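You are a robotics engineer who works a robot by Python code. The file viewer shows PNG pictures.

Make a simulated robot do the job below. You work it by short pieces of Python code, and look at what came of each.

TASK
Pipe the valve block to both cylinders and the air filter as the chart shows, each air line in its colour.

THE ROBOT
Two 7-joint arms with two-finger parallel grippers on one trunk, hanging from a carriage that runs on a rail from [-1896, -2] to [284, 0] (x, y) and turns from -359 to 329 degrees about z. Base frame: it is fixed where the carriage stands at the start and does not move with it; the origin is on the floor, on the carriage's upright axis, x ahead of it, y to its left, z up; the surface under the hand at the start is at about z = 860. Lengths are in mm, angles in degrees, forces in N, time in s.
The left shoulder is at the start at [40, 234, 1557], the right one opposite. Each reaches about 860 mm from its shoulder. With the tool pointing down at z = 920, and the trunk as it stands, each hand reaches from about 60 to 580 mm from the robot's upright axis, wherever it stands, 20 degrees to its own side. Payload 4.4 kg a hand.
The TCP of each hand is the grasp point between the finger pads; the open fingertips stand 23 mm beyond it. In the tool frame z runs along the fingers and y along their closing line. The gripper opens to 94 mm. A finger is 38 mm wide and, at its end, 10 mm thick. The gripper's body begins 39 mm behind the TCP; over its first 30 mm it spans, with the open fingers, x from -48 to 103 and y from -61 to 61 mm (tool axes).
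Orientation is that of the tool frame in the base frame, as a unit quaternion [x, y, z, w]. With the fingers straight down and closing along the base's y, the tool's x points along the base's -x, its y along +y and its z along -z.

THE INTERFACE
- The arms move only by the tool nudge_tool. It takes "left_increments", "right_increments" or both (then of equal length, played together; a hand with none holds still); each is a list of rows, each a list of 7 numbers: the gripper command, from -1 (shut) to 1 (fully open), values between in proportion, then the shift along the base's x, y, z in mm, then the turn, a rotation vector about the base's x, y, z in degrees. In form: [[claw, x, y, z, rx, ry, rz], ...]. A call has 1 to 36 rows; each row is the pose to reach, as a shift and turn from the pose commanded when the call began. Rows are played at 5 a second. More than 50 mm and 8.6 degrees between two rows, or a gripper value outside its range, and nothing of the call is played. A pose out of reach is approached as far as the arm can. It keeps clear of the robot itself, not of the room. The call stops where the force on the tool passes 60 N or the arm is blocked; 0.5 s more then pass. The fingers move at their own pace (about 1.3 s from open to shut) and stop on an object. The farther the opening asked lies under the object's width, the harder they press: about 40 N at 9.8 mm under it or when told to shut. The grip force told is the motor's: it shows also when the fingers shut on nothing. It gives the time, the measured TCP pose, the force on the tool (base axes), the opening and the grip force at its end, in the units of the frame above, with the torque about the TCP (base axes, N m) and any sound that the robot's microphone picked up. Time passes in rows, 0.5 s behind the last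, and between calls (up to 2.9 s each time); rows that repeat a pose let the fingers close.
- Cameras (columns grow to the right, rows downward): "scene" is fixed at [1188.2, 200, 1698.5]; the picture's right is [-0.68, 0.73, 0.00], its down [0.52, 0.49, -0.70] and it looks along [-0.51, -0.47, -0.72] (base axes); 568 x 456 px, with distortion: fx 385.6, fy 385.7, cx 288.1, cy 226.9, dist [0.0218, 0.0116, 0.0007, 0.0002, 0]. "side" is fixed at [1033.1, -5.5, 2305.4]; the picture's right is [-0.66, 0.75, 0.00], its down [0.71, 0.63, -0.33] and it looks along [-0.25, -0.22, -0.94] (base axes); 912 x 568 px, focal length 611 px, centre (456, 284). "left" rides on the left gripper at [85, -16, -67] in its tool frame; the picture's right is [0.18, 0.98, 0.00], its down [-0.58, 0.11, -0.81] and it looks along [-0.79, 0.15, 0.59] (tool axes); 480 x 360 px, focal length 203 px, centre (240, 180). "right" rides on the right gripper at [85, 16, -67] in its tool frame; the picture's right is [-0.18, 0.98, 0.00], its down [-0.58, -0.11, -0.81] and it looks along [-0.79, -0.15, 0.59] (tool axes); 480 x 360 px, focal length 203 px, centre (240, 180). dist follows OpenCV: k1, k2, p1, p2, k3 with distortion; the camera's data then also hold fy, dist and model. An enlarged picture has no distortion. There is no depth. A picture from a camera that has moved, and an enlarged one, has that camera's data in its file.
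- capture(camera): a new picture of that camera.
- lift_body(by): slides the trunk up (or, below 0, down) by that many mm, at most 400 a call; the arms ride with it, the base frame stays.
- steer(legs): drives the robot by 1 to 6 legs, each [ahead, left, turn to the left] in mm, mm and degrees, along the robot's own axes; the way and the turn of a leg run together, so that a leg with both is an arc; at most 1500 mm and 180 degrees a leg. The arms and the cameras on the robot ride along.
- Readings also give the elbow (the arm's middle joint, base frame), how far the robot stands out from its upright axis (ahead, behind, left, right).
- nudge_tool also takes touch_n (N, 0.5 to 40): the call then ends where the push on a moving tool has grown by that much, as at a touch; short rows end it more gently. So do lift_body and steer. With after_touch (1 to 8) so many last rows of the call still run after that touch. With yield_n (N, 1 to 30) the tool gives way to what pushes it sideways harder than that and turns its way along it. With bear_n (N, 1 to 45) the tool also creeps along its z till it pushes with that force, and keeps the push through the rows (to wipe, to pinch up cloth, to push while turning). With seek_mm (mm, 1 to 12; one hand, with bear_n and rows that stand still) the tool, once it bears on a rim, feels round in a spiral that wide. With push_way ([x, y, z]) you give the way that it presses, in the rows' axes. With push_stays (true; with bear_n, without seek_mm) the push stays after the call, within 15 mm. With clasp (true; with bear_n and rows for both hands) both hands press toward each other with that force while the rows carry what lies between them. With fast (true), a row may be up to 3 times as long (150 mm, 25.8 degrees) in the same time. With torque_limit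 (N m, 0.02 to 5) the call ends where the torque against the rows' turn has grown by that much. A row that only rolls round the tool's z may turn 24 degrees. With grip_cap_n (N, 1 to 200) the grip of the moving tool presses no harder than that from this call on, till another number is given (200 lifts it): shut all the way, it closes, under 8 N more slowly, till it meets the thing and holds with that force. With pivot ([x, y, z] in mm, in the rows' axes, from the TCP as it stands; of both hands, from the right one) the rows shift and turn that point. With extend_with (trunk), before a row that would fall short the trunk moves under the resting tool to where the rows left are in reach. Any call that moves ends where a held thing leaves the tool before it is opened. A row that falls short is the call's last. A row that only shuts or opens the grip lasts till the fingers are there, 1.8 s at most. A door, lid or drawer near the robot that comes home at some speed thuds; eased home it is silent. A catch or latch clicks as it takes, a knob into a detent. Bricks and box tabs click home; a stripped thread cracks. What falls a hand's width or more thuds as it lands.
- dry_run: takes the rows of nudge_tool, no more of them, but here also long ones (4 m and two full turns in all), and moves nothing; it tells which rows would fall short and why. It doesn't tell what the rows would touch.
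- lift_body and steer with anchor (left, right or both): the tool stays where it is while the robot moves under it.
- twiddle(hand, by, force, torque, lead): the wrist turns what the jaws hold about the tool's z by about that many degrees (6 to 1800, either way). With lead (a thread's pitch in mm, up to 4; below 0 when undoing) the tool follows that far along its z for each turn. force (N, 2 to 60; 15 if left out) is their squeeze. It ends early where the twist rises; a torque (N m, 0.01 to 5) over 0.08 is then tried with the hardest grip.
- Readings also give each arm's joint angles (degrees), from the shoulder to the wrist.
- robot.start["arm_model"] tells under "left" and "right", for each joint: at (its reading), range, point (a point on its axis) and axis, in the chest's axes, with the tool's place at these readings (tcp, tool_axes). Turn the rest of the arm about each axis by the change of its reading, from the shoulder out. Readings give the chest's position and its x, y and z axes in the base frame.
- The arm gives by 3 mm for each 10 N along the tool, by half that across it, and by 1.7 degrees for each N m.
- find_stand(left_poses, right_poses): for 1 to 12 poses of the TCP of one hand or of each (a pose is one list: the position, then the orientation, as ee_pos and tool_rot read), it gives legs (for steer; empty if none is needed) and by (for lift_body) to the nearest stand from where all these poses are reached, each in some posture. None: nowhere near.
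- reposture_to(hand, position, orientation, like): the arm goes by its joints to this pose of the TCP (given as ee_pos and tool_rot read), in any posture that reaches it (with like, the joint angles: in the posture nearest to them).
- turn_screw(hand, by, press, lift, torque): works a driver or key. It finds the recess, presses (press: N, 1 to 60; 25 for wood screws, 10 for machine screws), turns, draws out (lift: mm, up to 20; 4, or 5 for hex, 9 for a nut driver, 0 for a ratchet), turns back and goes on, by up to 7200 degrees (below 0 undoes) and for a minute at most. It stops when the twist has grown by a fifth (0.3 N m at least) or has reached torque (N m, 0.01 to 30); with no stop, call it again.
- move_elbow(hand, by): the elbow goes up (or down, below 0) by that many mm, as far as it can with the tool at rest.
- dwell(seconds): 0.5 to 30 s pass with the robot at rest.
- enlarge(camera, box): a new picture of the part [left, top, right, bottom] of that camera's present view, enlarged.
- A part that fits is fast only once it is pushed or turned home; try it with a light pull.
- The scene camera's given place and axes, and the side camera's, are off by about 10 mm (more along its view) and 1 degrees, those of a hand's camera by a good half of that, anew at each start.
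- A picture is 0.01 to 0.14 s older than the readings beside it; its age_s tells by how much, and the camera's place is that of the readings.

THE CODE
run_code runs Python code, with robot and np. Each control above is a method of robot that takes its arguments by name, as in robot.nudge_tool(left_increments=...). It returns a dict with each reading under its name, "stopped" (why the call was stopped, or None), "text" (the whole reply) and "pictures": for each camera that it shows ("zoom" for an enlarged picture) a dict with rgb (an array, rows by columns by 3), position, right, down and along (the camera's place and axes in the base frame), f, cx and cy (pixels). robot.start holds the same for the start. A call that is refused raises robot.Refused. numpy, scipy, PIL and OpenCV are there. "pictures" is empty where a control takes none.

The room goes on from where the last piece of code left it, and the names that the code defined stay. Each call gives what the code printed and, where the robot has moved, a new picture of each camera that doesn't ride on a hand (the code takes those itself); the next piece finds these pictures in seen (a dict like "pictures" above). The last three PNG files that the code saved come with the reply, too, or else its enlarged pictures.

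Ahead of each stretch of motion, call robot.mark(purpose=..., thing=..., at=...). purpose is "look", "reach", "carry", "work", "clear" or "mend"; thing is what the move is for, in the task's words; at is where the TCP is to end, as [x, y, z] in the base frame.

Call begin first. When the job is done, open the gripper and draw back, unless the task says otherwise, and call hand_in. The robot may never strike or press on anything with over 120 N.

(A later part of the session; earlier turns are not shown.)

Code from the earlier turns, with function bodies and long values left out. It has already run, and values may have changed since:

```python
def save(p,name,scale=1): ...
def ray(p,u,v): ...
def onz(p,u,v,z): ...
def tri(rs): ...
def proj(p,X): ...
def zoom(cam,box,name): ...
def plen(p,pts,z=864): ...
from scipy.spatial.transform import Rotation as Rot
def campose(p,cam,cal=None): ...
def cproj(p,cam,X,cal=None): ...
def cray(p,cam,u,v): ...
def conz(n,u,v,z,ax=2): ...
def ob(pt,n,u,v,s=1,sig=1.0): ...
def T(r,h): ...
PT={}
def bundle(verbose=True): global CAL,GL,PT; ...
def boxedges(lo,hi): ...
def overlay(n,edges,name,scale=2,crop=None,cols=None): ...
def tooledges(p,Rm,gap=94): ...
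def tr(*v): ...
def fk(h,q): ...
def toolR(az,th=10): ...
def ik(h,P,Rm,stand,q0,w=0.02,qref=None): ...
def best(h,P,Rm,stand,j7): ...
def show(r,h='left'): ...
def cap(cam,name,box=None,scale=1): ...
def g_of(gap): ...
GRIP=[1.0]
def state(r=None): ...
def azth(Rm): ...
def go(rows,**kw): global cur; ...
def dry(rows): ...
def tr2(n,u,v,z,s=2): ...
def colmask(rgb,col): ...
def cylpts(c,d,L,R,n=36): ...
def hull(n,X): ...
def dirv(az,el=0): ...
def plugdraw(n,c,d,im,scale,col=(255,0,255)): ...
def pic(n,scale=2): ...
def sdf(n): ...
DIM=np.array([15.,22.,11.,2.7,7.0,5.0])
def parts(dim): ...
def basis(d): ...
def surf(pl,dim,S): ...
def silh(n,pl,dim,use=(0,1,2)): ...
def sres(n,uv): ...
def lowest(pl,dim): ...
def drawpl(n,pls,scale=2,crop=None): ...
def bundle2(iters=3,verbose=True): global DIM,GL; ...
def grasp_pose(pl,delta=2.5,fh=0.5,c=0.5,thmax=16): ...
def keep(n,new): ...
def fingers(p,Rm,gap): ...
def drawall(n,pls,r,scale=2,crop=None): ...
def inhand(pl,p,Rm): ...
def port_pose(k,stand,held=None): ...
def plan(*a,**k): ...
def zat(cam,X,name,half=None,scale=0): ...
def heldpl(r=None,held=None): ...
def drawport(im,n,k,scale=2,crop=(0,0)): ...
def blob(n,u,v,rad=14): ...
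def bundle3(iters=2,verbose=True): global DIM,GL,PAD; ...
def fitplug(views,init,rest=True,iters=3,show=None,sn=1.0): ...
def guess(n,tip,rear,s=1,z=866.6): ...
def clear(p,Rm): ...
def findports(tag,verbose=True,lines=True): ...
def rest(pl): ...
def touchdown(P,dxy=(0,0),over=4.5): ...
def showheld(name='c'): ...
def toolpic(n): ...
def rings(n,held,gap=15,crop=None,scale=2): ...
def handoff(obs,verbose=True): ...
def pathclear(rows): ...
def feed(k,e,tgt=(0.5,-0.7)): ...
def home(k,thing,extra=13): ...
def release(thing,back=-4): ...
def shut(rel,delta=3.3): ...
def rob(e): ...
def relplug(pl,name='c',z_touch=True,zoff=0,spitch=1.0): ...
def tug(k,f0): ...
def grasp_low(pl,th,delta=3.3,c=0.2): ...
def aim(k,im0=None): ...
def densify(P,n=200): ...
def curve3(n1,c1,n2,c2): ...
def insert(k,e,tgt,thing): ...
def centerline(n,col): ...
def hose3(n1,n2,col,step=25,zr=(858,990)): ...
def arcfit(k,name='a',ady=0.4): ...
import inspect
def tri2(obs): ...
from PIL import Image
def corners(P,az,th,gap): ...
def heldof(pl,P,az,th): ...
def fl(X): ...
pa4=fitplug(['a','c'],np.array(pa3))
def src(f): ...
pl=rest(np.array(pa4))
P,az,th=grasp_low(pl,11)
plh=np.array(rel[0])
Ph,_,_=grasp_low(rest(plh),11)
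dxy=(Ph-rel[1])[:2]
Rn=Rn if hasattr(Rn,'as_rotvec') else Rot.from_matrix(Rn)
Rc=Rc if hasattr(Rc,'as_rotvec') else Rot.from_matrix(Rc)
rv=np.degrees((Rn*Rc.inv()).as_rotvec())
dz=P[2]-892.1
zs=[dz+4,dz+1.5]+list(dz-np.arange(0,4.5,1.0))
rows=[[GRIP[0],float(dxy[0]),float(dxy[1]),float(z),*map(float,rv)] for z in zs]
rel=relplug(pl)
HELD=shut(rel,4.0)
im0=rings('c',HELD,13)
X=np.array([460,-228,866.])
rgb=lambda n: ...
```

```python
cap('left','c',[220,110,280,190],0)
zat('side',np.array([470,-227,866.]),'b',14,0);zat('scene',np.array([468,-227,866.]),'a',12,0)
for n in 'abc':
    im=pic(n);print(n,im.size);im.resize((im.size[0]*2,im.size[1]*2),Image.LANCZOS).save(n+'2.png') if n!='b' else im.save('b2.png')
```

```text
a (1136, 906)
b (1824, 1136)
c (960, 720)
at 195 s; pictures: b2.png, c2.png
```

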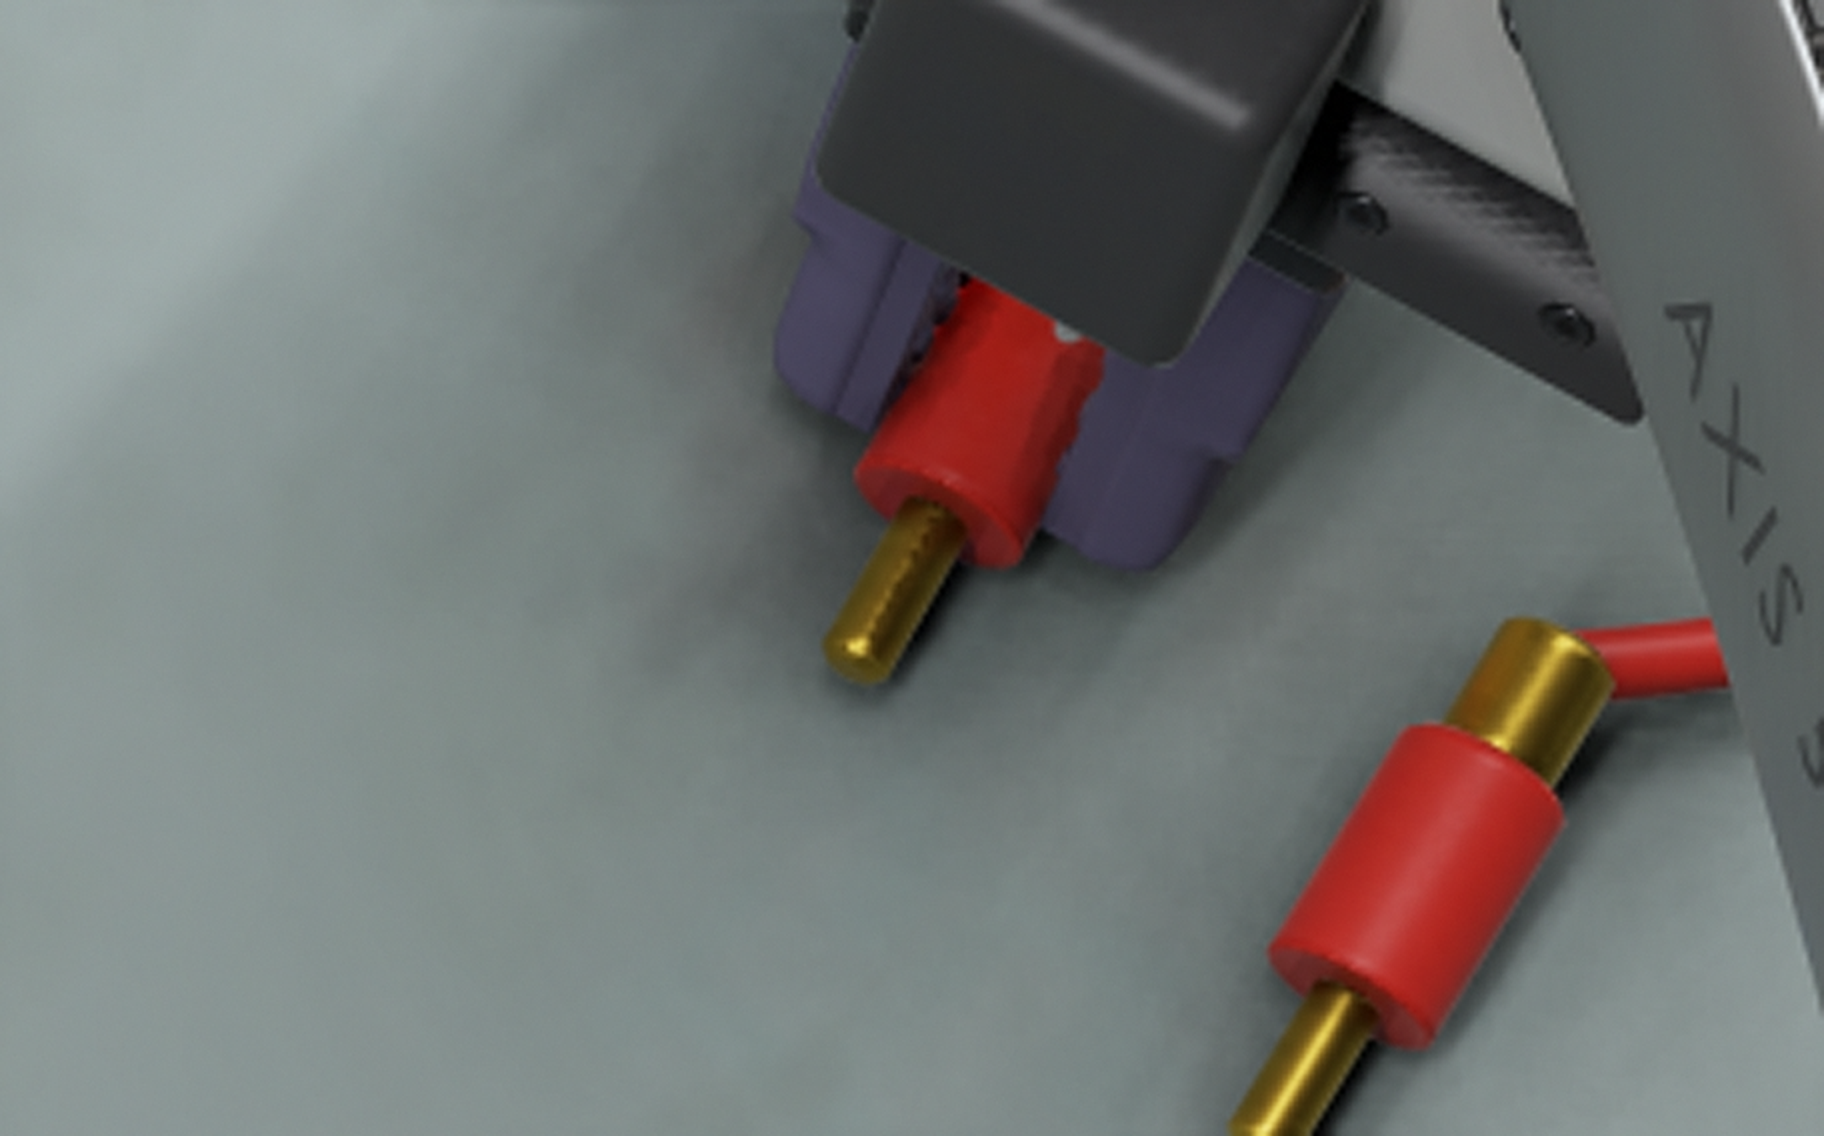

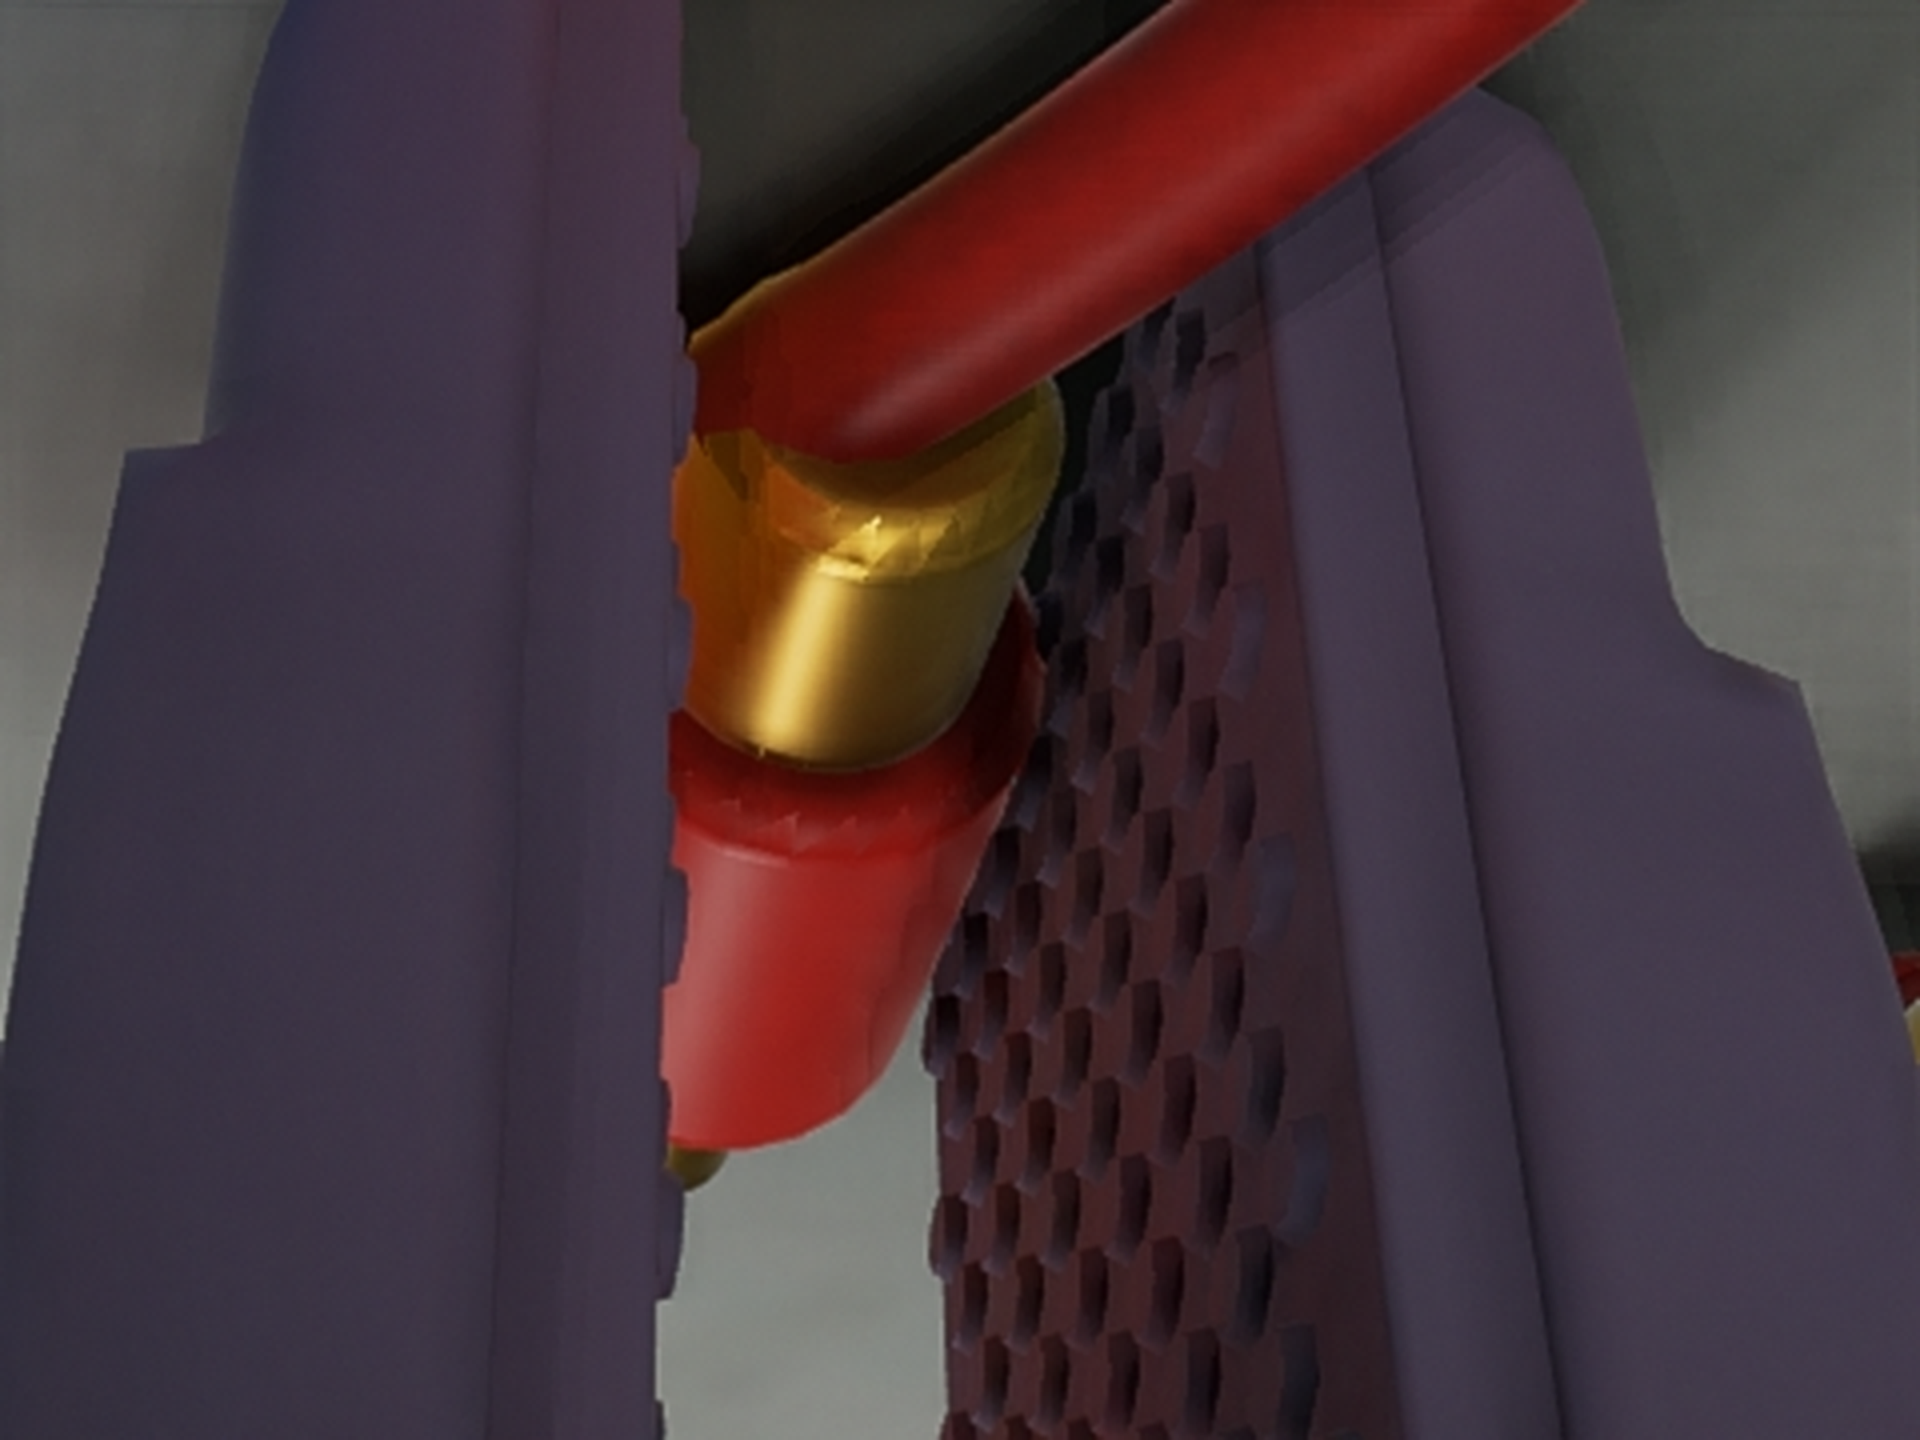

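```python
cap('left','h',[200,100,290,205],0);im1=rings('h',HELD,13)
Image.fromarray(np.hstack([im0,im1])).save('r.png')
print(src(heldpl));print(src(inhand));print(src(port_pose));print(src(aim));print(src(insert));print(src(feed));print(src(home));print(src(rings))
print(DIM)
```

```text
state + NULL r p, Rm held to L1 HELD tip, th azth + NULL Rm a, t np array + NULL|self p, Rm tip @ + a t, th -
Rm T pl None 3 p - @ tip 0 tip 1 tip azth + NULL Rm 1 pl 4 -
held to L1 HELD tip, th toolR + NULL -90 th Rm PT k 0 stand 0 + Rm, tip @ -
findports + NULL 's' k + obs cap + NULL 'left' 'c' (200, 100, 290, 205 0 rings + NULL 'c' HELD 13 im Image fromarray + NULL|self np hstack + NULL|self im0 to L1 im0 to L2 im np array + NULL|self pic + NULL 's' k + '_f' + resize + NULL|self (933, 700 + save + NULL|self 'c.png' print + NULL 'reading: tip - port' heldpl + NULL None 3 PT k - ' picture pose:' toolpic + NULL 'c' 0 toolpic + NULL 'c' 1 HELD 0 @ + PT k - obs to L3 handoff + NULL obs p, Rm p, Rm HELD 0 @ + PT k - e print + NULL 'camera: tip - port' e e None
state + NULL 0 1 y0 feed + NULL k, e tgt d d 7 bool(< to L5 cur 'left_ft_force' 1 1.8 bool(< to L5 d 0.5 bool(> to L5 go + NULL (3, 6, 9, 11.5, 13.5, 15 y to L3 y -1 0 y 0 0 0 0 to L2 y 7 ('touch_n', y0 state + NULL 0 1 - e 1 - d print + NULL 'depth' round + NULL d 1 d 7 bool(> to L6 home + NULL k, thing d y
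tgt 0 e 0 - tgt 1 e 2 - dz, dx e 1 L L 0.35 * L 0.7 * L, L 3.5 + L 7.5 + L 11.5 + L 14 + L 16 + L 18 + ys state + NULL 0 1 y0 go + NULL map + NULL float ys y to L3 y -1 dx min + NULL 1 y, L 0.6 * / * y dz min + NULL 1 y, L 0.6 * / * 0 0 0 to L2 y 7 ('touch_n', r y0 state + NULL 0 1 - L - depth print + NULL 'depth' round + NULL depth 1 depth y
robot mark + NULL|self 'work' thing list + NULL port_pose + NULL k -14.5 ('purpose', 'thing', 'at' go + NULL 4 8 11 extra, extra y to L3 y -1 0 y 0 0 0 0 to L2 y r print + NULL 'tip - port' heldpl + NULL None 3 PT k - r y
toolpic + NULL n p, Rm held tip, th pic + NULL n, scale im ImageDraw Draw + NULL|self im dr, Rm np array + NULL|self np cos + NULL|self np radians + NULL|self th 0 np sin + NULL|self np radians + NULL|self th @ d, Rm None None 1 a np cross + NULL|self d, a b, b np sign + NULL|self b 2 *= b ((-1, 2.75), (-15.5, 7.55), (-35.2, 7.55), (-36.2, 6.55), (-45.3, 4.95), (-46.3, 3.95 to L4 s_, r_ np linspace + NULL|self 0 np pi 21 t p, Rm tip @ + d, s_ * + r_ np outer + NULL|self np cos + NULL|self t a np outer + NULL|self np sin + NULL|self t b + * + X cproj + NULL Z n 'left' X scale * to L3 x y dr ellipse + NULL|self x 1.2 - y 1.2 - x 1.2 + y 1.2 + (255, 0, 255 ('fill', to L2 to L1 (1, -1 to L10 sy p np array + NULL|self PAD 0 sy gap 2 / PAD 1 + * -20 PAD 0 sy gap 2 / PAD 1 + * PAD 2 PAD 0 sy gap 2 / PAD 1 + * PAD 2 PAD 0 sy gap 2 / PAD 1 + * -20 Rm T @ + X dr line + NULL|self cproj + NULL Z n 'left' X scale * x to L8 x tuple + NULL x to L7 x (0, 255, 0 ('fill', to L5 cproj + NULL Z n 'left' p, Rm np array + NULL|self (-8, 0, 20.0 @ + scale * c Z n 'f' scale * 0.22 * h np array + NULL|self im crop + NULL|self int + NULL c 0 h 0.7 * - int + NULL c 1 h - int + NULL c 0 h 0.7 * + int + NULL c 1 h + resize + NULL|self (490, 700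 Image LANCZOS x
[14.5 21.7 10.1  2.8  7.6  5. ]
at 195 s; pictures: r.png
```

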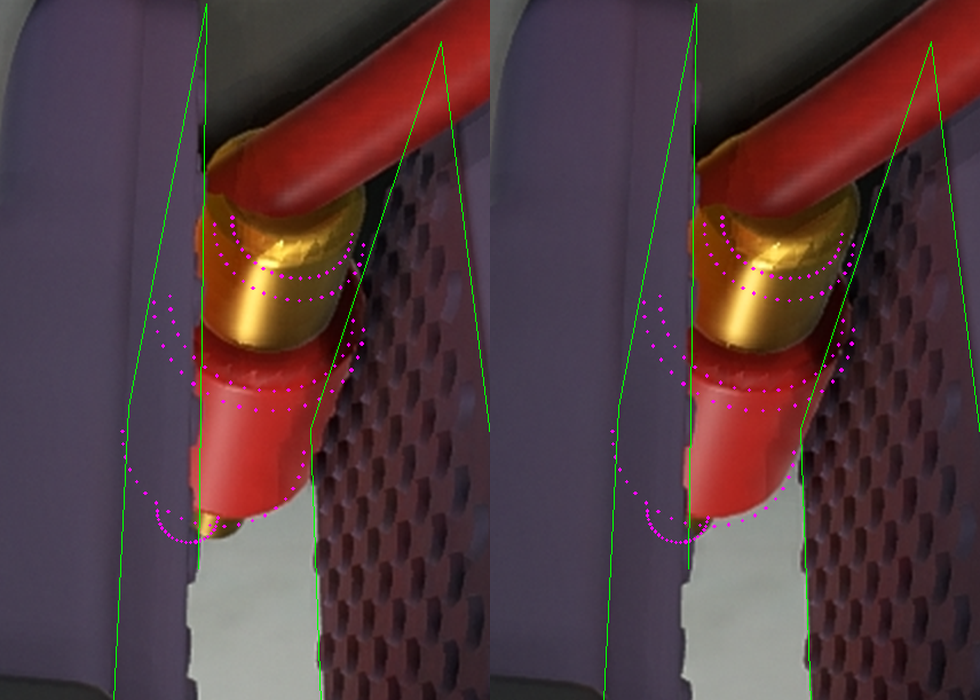

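```python
print('tip now (side view)',np.round(conz('b',858/2,655/2,866.3),1),' before',np.round(pa4[:3],1))
HELD=(np.array([-35.3,0,25.7]),13.0)
im0=rings('h',HELD,13);Image.fromarray(im0).save('r.png')
Pp=np.array(port_pose('F',10))+[0.8,0,0.8];print(Pp,clear(port_pose('F',-14.8),toolR(-90,13)))
p0=np.array([440.6,-234.3,885.3])
rows=plan([(p0+[-2,-4,30],8,11),((395,-290,985),-20,12),((290,-365,1010),-58,13),((190,-408,975),-86,13),(Pp+[2,1,14],-90,13),(Pp,-90,13)],vmax=30,smooth=0.04)
print(len(rows),pathclear(rows));dry(rows)
```

```text
tip now (side view) [ 478.  -225.1  866.3]  before [ 480.9 -225.5  866.3]
[ 162.8 -420.4  918.5] {('box', 'filter'): 1.2, ('rail', 'filter'): 9.5, ('white', 'filter'): 18.4, ('fing', 'filter'): 1.4}
17 {('box', 'filter'): 14.7}
17 every row is in reach
at 195 s; pictures: scene, side, r.png
```

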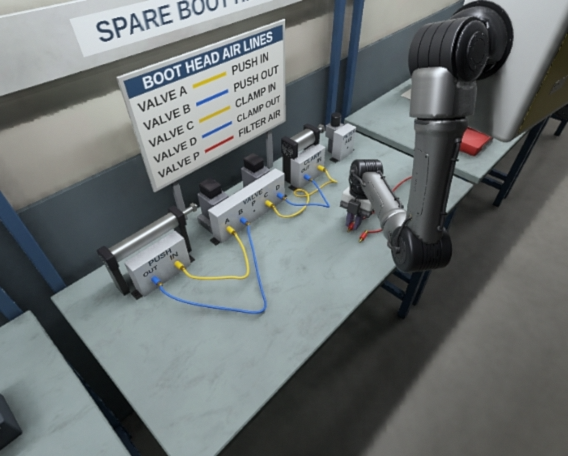

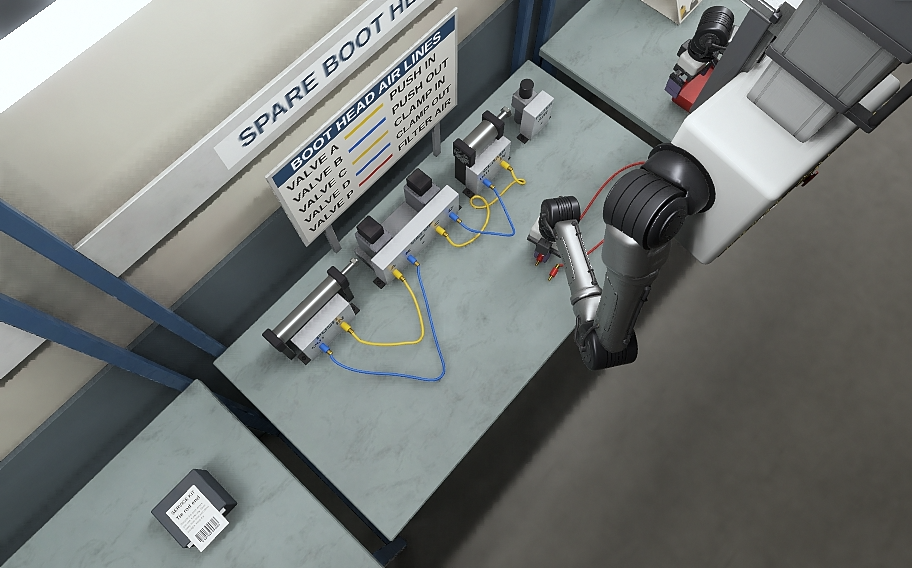

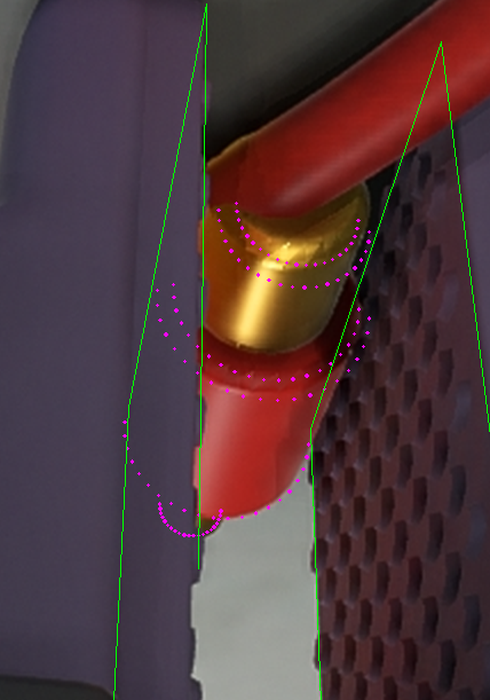

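```python
robot.mark(purpose='carry',thing='red air line to FILTER AIR',at=[float(v) for v in Pp])
r=go(rows);state()
e=aim('F',im0);print(e)
```

```text
t 198.4 stopped None pos [161.7, -422.5, 919.3] F [0.1, 0.6, -0.1] Tq [-0.01, -0.02, -0.03] gap 13.5 gf 40.2 q [25.6, -0.8, -60.9, 76.0, 9.8, -84.6, 66.3] el [452.5, -238.9, 1107.9]
   az,th [-89.91, 13.07] roll 0.07 rows 17 chest z 1438.0
    ["left joints allow a turn about the tool's z of: [290.0, -70.0]"]
[]
reading: tip - port [-0.2  7.9  1.7]  picture pose: [-0.2  9.5  1.7]
None
at 198 s; pictures: scene, side, c.png
```

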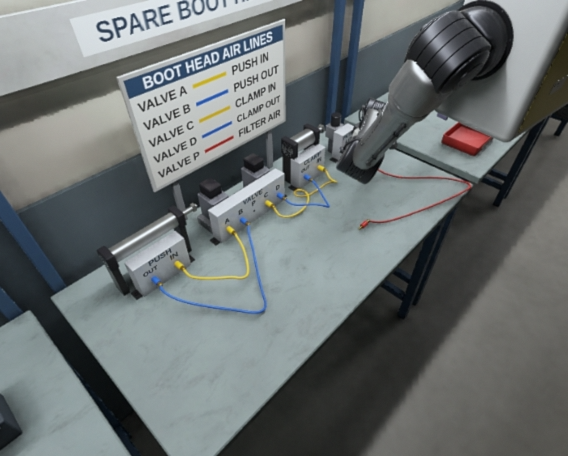

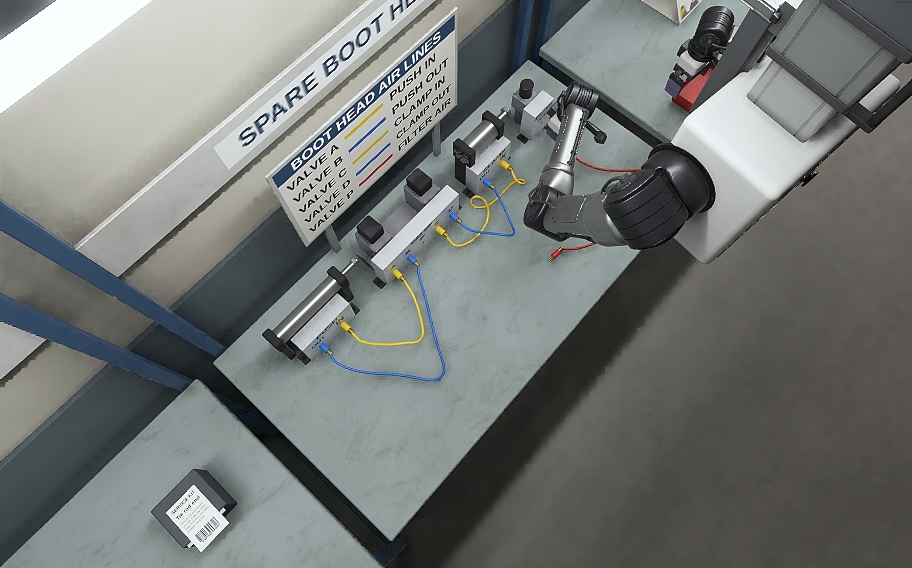

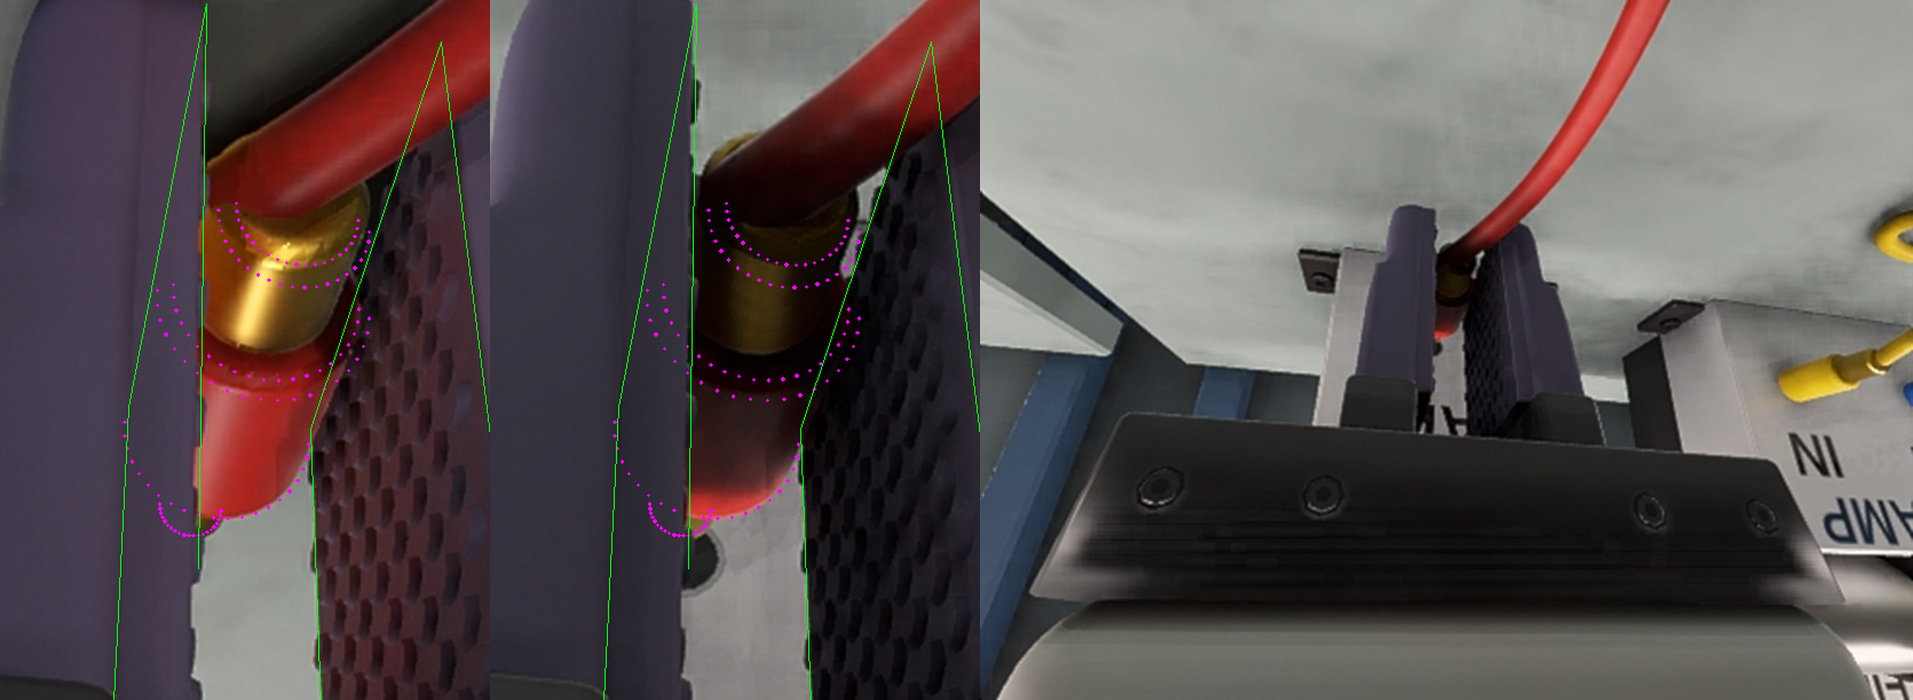

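```python
e=arcfit('F');print(e)
```

```text
17 w [-1.6  0.4 -1.6] tip - port [-1.8  9.9  0.1]
[-1.8  9.9  0.1]
at 198 s; pictures: a.png
```

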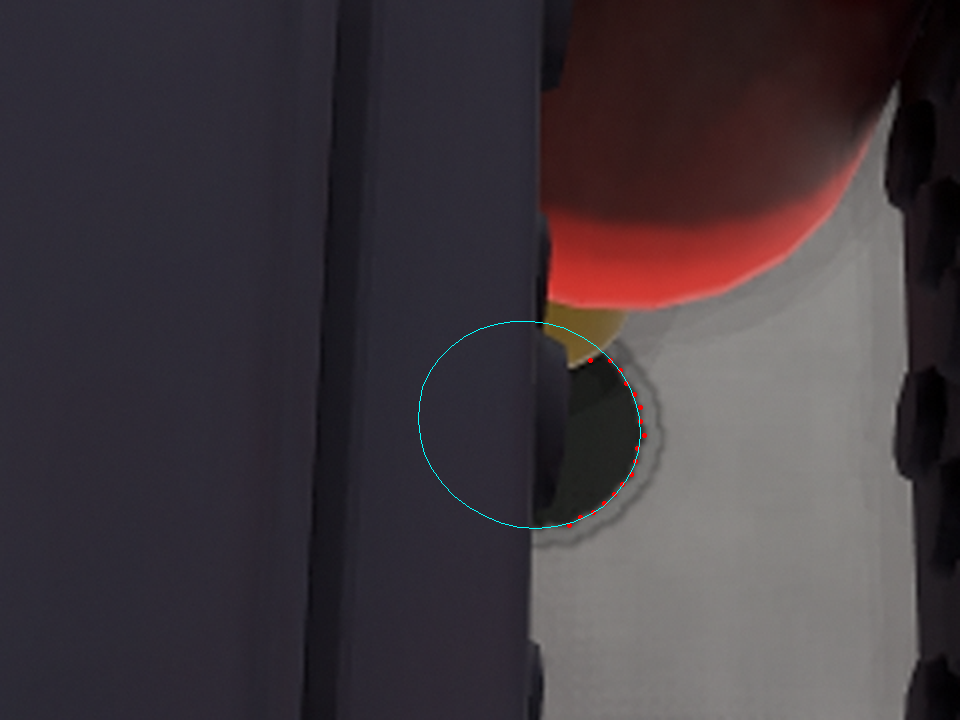

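```python
d=insert('F',e,(-0.4,0.3),'red air line into FILTER AIR')
print(d)
```

```text
t 200.1 stopped stopped in row 6 (left hand): the force on the tool changed by as much as was asked; the commanded pose now lies on the row's line, as far along as the tool got pos [163.1, -433.9, 918.5] F [0.4, -0.3, 0.3] Tq [-0.03, -0.03, -0.08] gap 13.5 gf 40.4 q [27.3, -0.7, -61.0, 74.3, 11.3, -83.7, 66.0] el [451.7, -248.6, 1111.2]
   az,th [-89.91, 13.07] roll 0.07 rows 9 chest z 1438.2
    ["left joints allow a turn about the tool's z of: [280.0, -70.0]", "stopped in row 6 (left hand): the force on the tool changed by as much as was asked; the commanded pose now lies on the row's line, as far along as the tool got"]
depth 1.5
t 201.6 stopped stopped in row 4 (left hand): the force on the tool changed by as much as was asked; the commanded pose now lies on the row's line, as far along as the tool got pos [164.9, -438.4, 919.1] F [1.2, -0.7, 0.3] Tq [-0.01, 0.01, -0.02] gap 13.5 gf 39.9 q [27.7, -0.9, -60.6, 73.3, 11.6, -83.3, 65.4] el [452.3, -249.1, 1113.3]
   az,th [-89.91, 13.07] roll 0.07 rows 6 chest z 1438.2
    ["left joints allow a turn about the tool's z of: [280.0, -70.0]", "stopped in row 4 (left hand): the force on the tool changed by as much as was asked; the commanded pose now lies on the row's line, as far along as the tool got"]
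depth 6.0
5.950608596354073
at 202 s; pictures: scene, side
```

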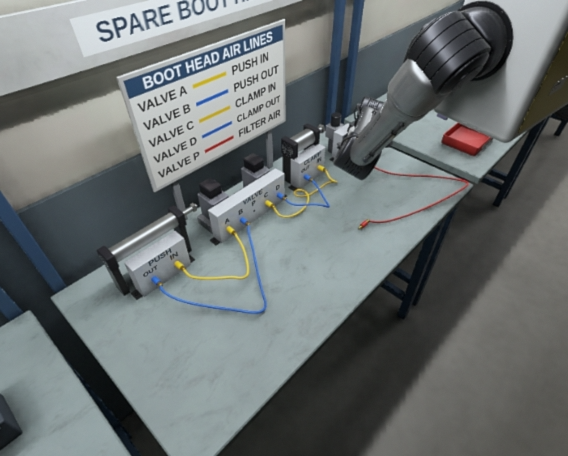

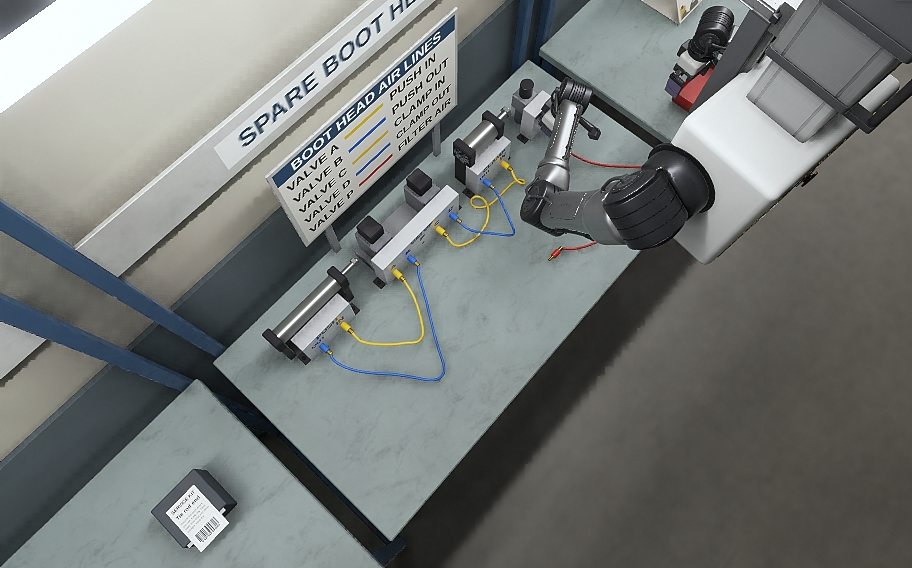

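```python
cap('left','h',[200,100,290,205],0);im1=rings('h',HELD,13)
zat('scene',np.array([162,-465,900.]),'a',14,0)
zat('side',np.array([162,-465,900.]),'b',16,0)
Image.fromarray(np.hstack([im0,im1,np.array(pic('a').resize((878,700)))])).save('r.png')
print('tip-port',heldpl()[:3]-PT['F'])
```

```text
tip-port [ 3.  -8.   1.5]
at 203 s; pictures: r.png
```

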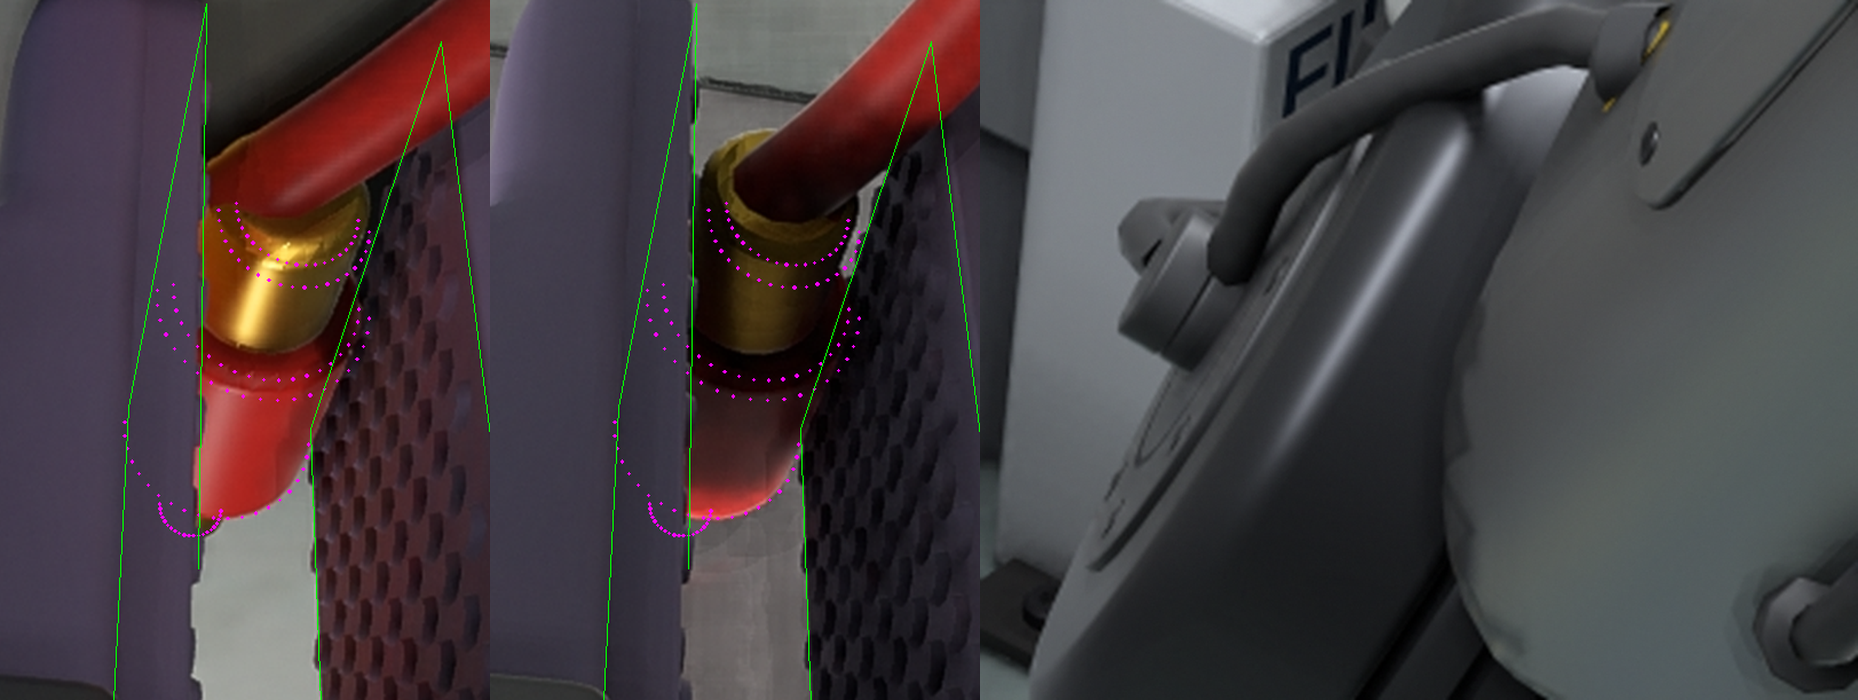

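```python
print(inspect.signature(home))
robot.mark(purpose='work',thing='red air line into FILTER AIR',at=[float(v) for v in port_pose('F',-14.5)])
r=go([[-1,0,-y,0,0,0,0] for y in (4,8,11,12.5,12.5)]);state()
print('tip-port',heldpl()[:3]-PT['F'])
```

```text
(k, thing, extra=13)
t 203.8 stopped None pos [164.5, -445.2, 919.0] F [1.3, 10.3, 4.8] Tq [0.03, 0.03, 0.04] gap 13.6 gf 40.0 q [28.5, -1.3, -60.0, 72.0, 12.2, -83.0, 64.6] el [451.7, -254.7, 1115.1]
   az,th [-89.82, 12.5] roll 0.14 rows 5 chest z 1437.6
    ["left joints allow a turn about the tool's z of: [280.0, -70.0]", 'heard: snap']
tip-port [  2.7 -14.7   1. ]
at 204 s; pictures: scene, side
```

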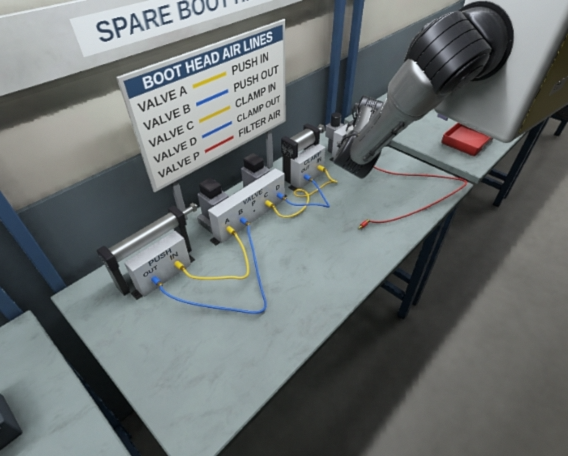

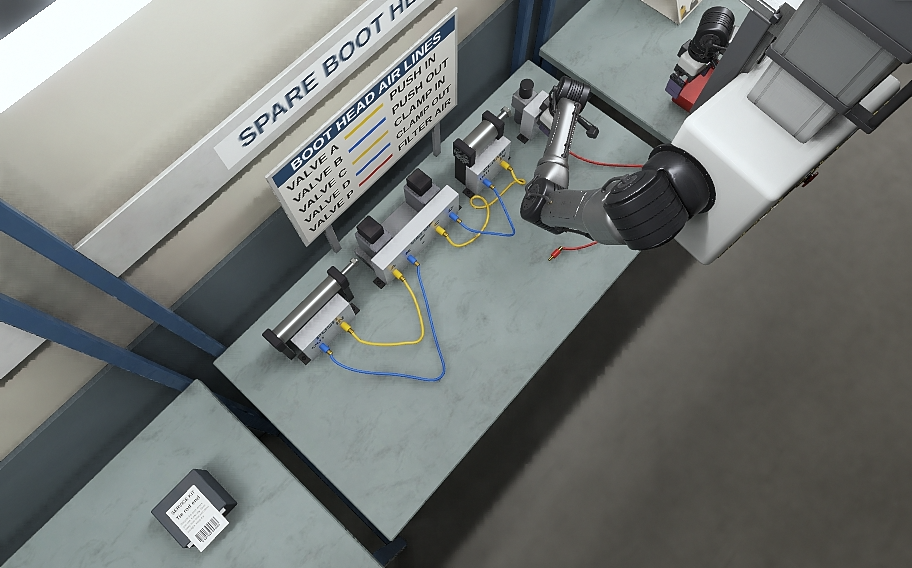

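```python
tug('F',13.5)
X=conz('S',555,254,866.);print(X)
zat('side',X,'b',26,1);zat('scene',X,'a',22,1)
```

```text
t 205.0 stopped None pos [164.5, -445.0, 918.7] F [-1.6, -4.7, -2.1] Tq [0.01, 0.01, -0.05] gap 13.6 gf 39.7 q [28.0, -1.1, -60.2, 72.5, 11.6, -82.8, 64.9] el [450.2, -255.0, 1114.3]
   az,th [-89.74, 13.15] roll 0.13 rows 5 chest z 1436.3
    ["left joints allow a turn about the tool's z of: [280.0, -70.0]"]
tip - port [  2.7 -14.7   1.2]
[ 422.  -208.9  866. ]
at 205 s; pictures: scene, side, b.png, a.png
```

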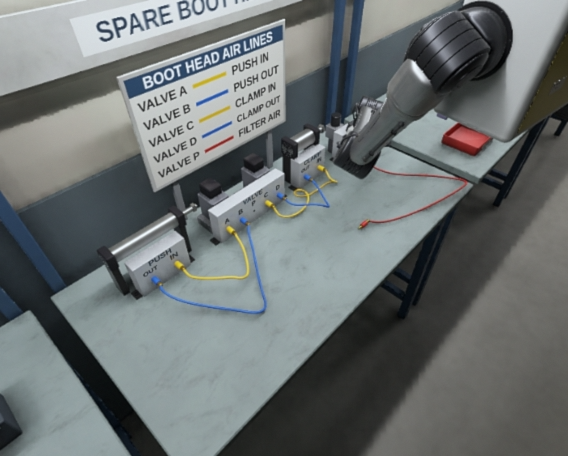

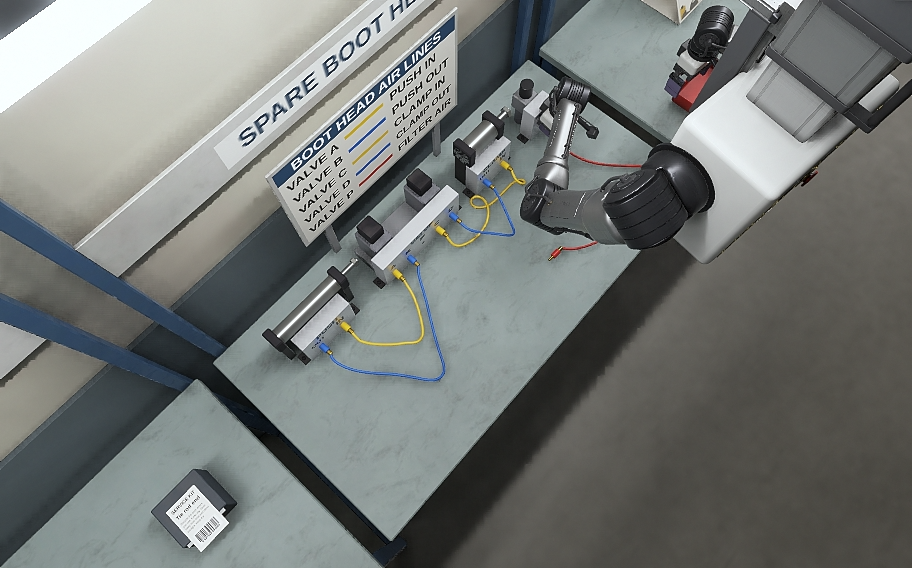

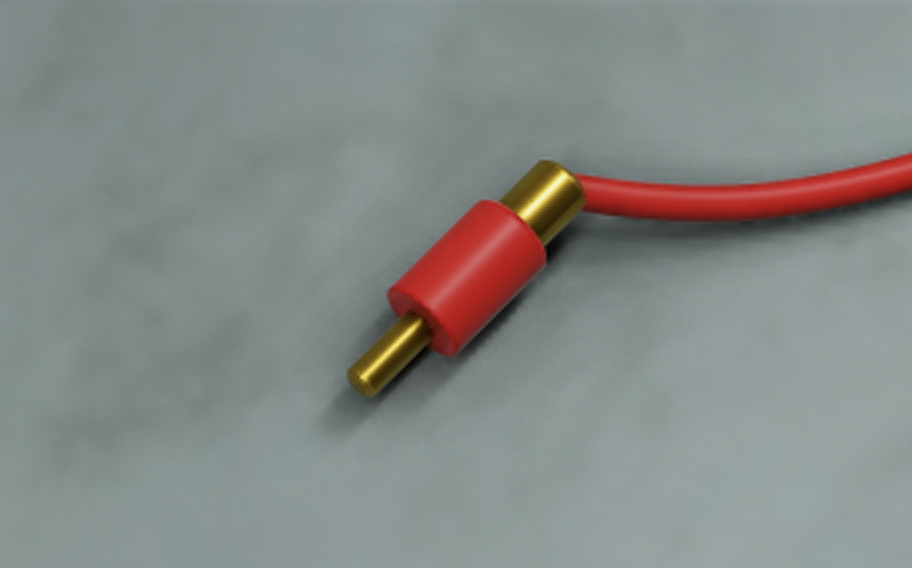

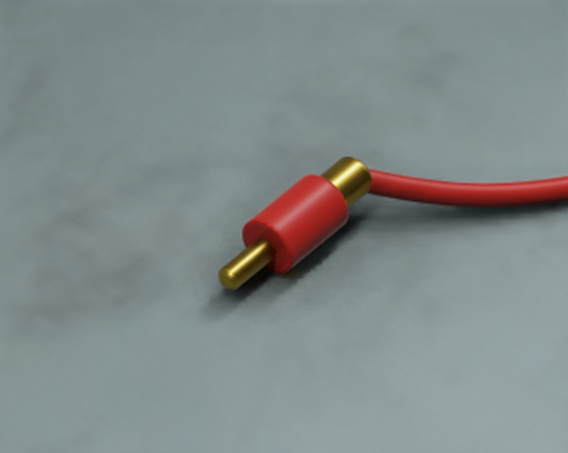

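```python
g=guess('b',(360,383),(565,180));print(g)
pb=fitplug(['a','b'],g,show='f.png');print(pb)
pl=rest(np.array(pb));print(pl)
P,az,th=grasp_pose(pl,delta=3.3,fh=0.5,c=0.2);H=heldof(pl,P,az,th);print(P,az,th,H)
Pi=np.array(port_pose('P',-14.8,H));print(Pi,clear(Pi,toolR(-90,H[1])))
a=np.radians(pl[3]);fw=np.array([np.cos(a),np.sin(a)]);lt=np.array([-fw[1],fw[0]])
for u,v in [(585,193),(620,197),(660,201),(720,203),(800,196)]:
    d=conz('b',u,v,866.)[:2]-pl[:2];print(round(-d@fw,1),round(d@lt,1))
```

```text
[ 445.8 -209.6  866.6   -3.     0. ]
plug [ 446.  -209.6  865.8   -3.6   -4.5] hand offs [0. 0. 0.] low 0.1 rms 0.34
[ 446.  -209.6  865.8   -3.6   -4.5]
[ 446.  -209.6  865.8   -3.6   -4.5]
[ 405.1 -207.1  886.4] -3.5767581231372962 11.522553148641112 ([np.float64(-35.983743572920496), np.float64(9.736154350548266e-15), np.float64(28.390159820376564)], np.float64(16.0))
[ 633.8 -443.   917.9] {('box', 'valve'): 4.0, ('rail', 'valve'): 14.0, ('fing', 'valve'): 2.7}
50.5 3.2
54.0 7.6
58.0 12.6
64.7 19.6
74.7 27.8
at 205 s; pictures: f.png
```

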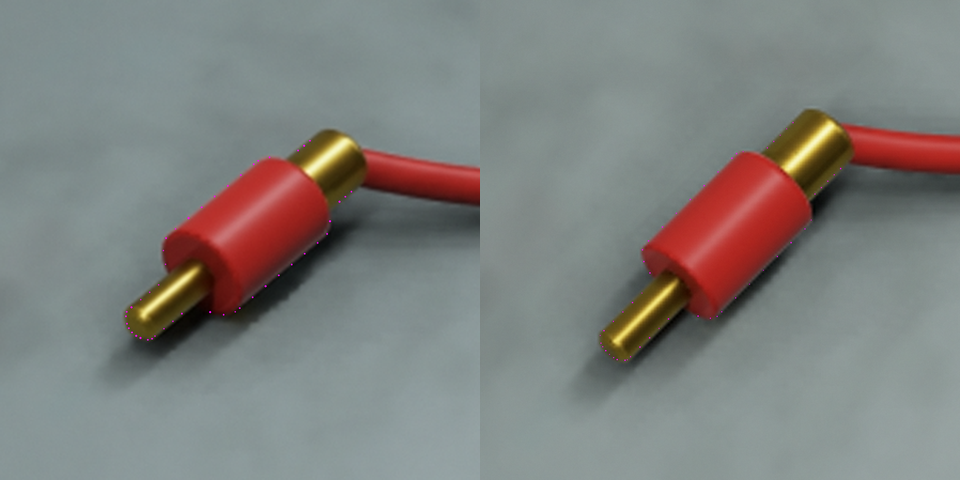

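```python
P,az,th=grasp_low(pl,11);print(P,az,th)
p0=np.array([164.5,-445.0,918.7])
way=[(p0+[0,7,26],-90,13),((255,-345,975),-58,12),(P+[-16,-16,50],az-8,th),(P+[0,0,8],az,th)]
rows=plan(way,vmax=36,smooth=0.05);print(len(rows),pathclear(rows));dry(rows)
print(src(release))
```

```text
F above axis -0.4 TH 15.5
[ 405.6 -207.1  885.3] -3.5767581231372962 11
14 {('box', 'filter'): 11.2, ('rail', 'filter'): 13.3, ('fing', 'filter'): 4.9}
14 every row is in reach
robot mark + NULL|self 'clear' thing list + NULL state + NULL 0 (0, 15, 28 + ('purpose', 'thing', 'at' go + NULL -1 0.4 back 0.7 * -0.6 0 0 0 G26 0.8 back -1 0 0 0 G26 0.8 back -1 0 0 0 None
at 205 s; pictures: scene, side
```

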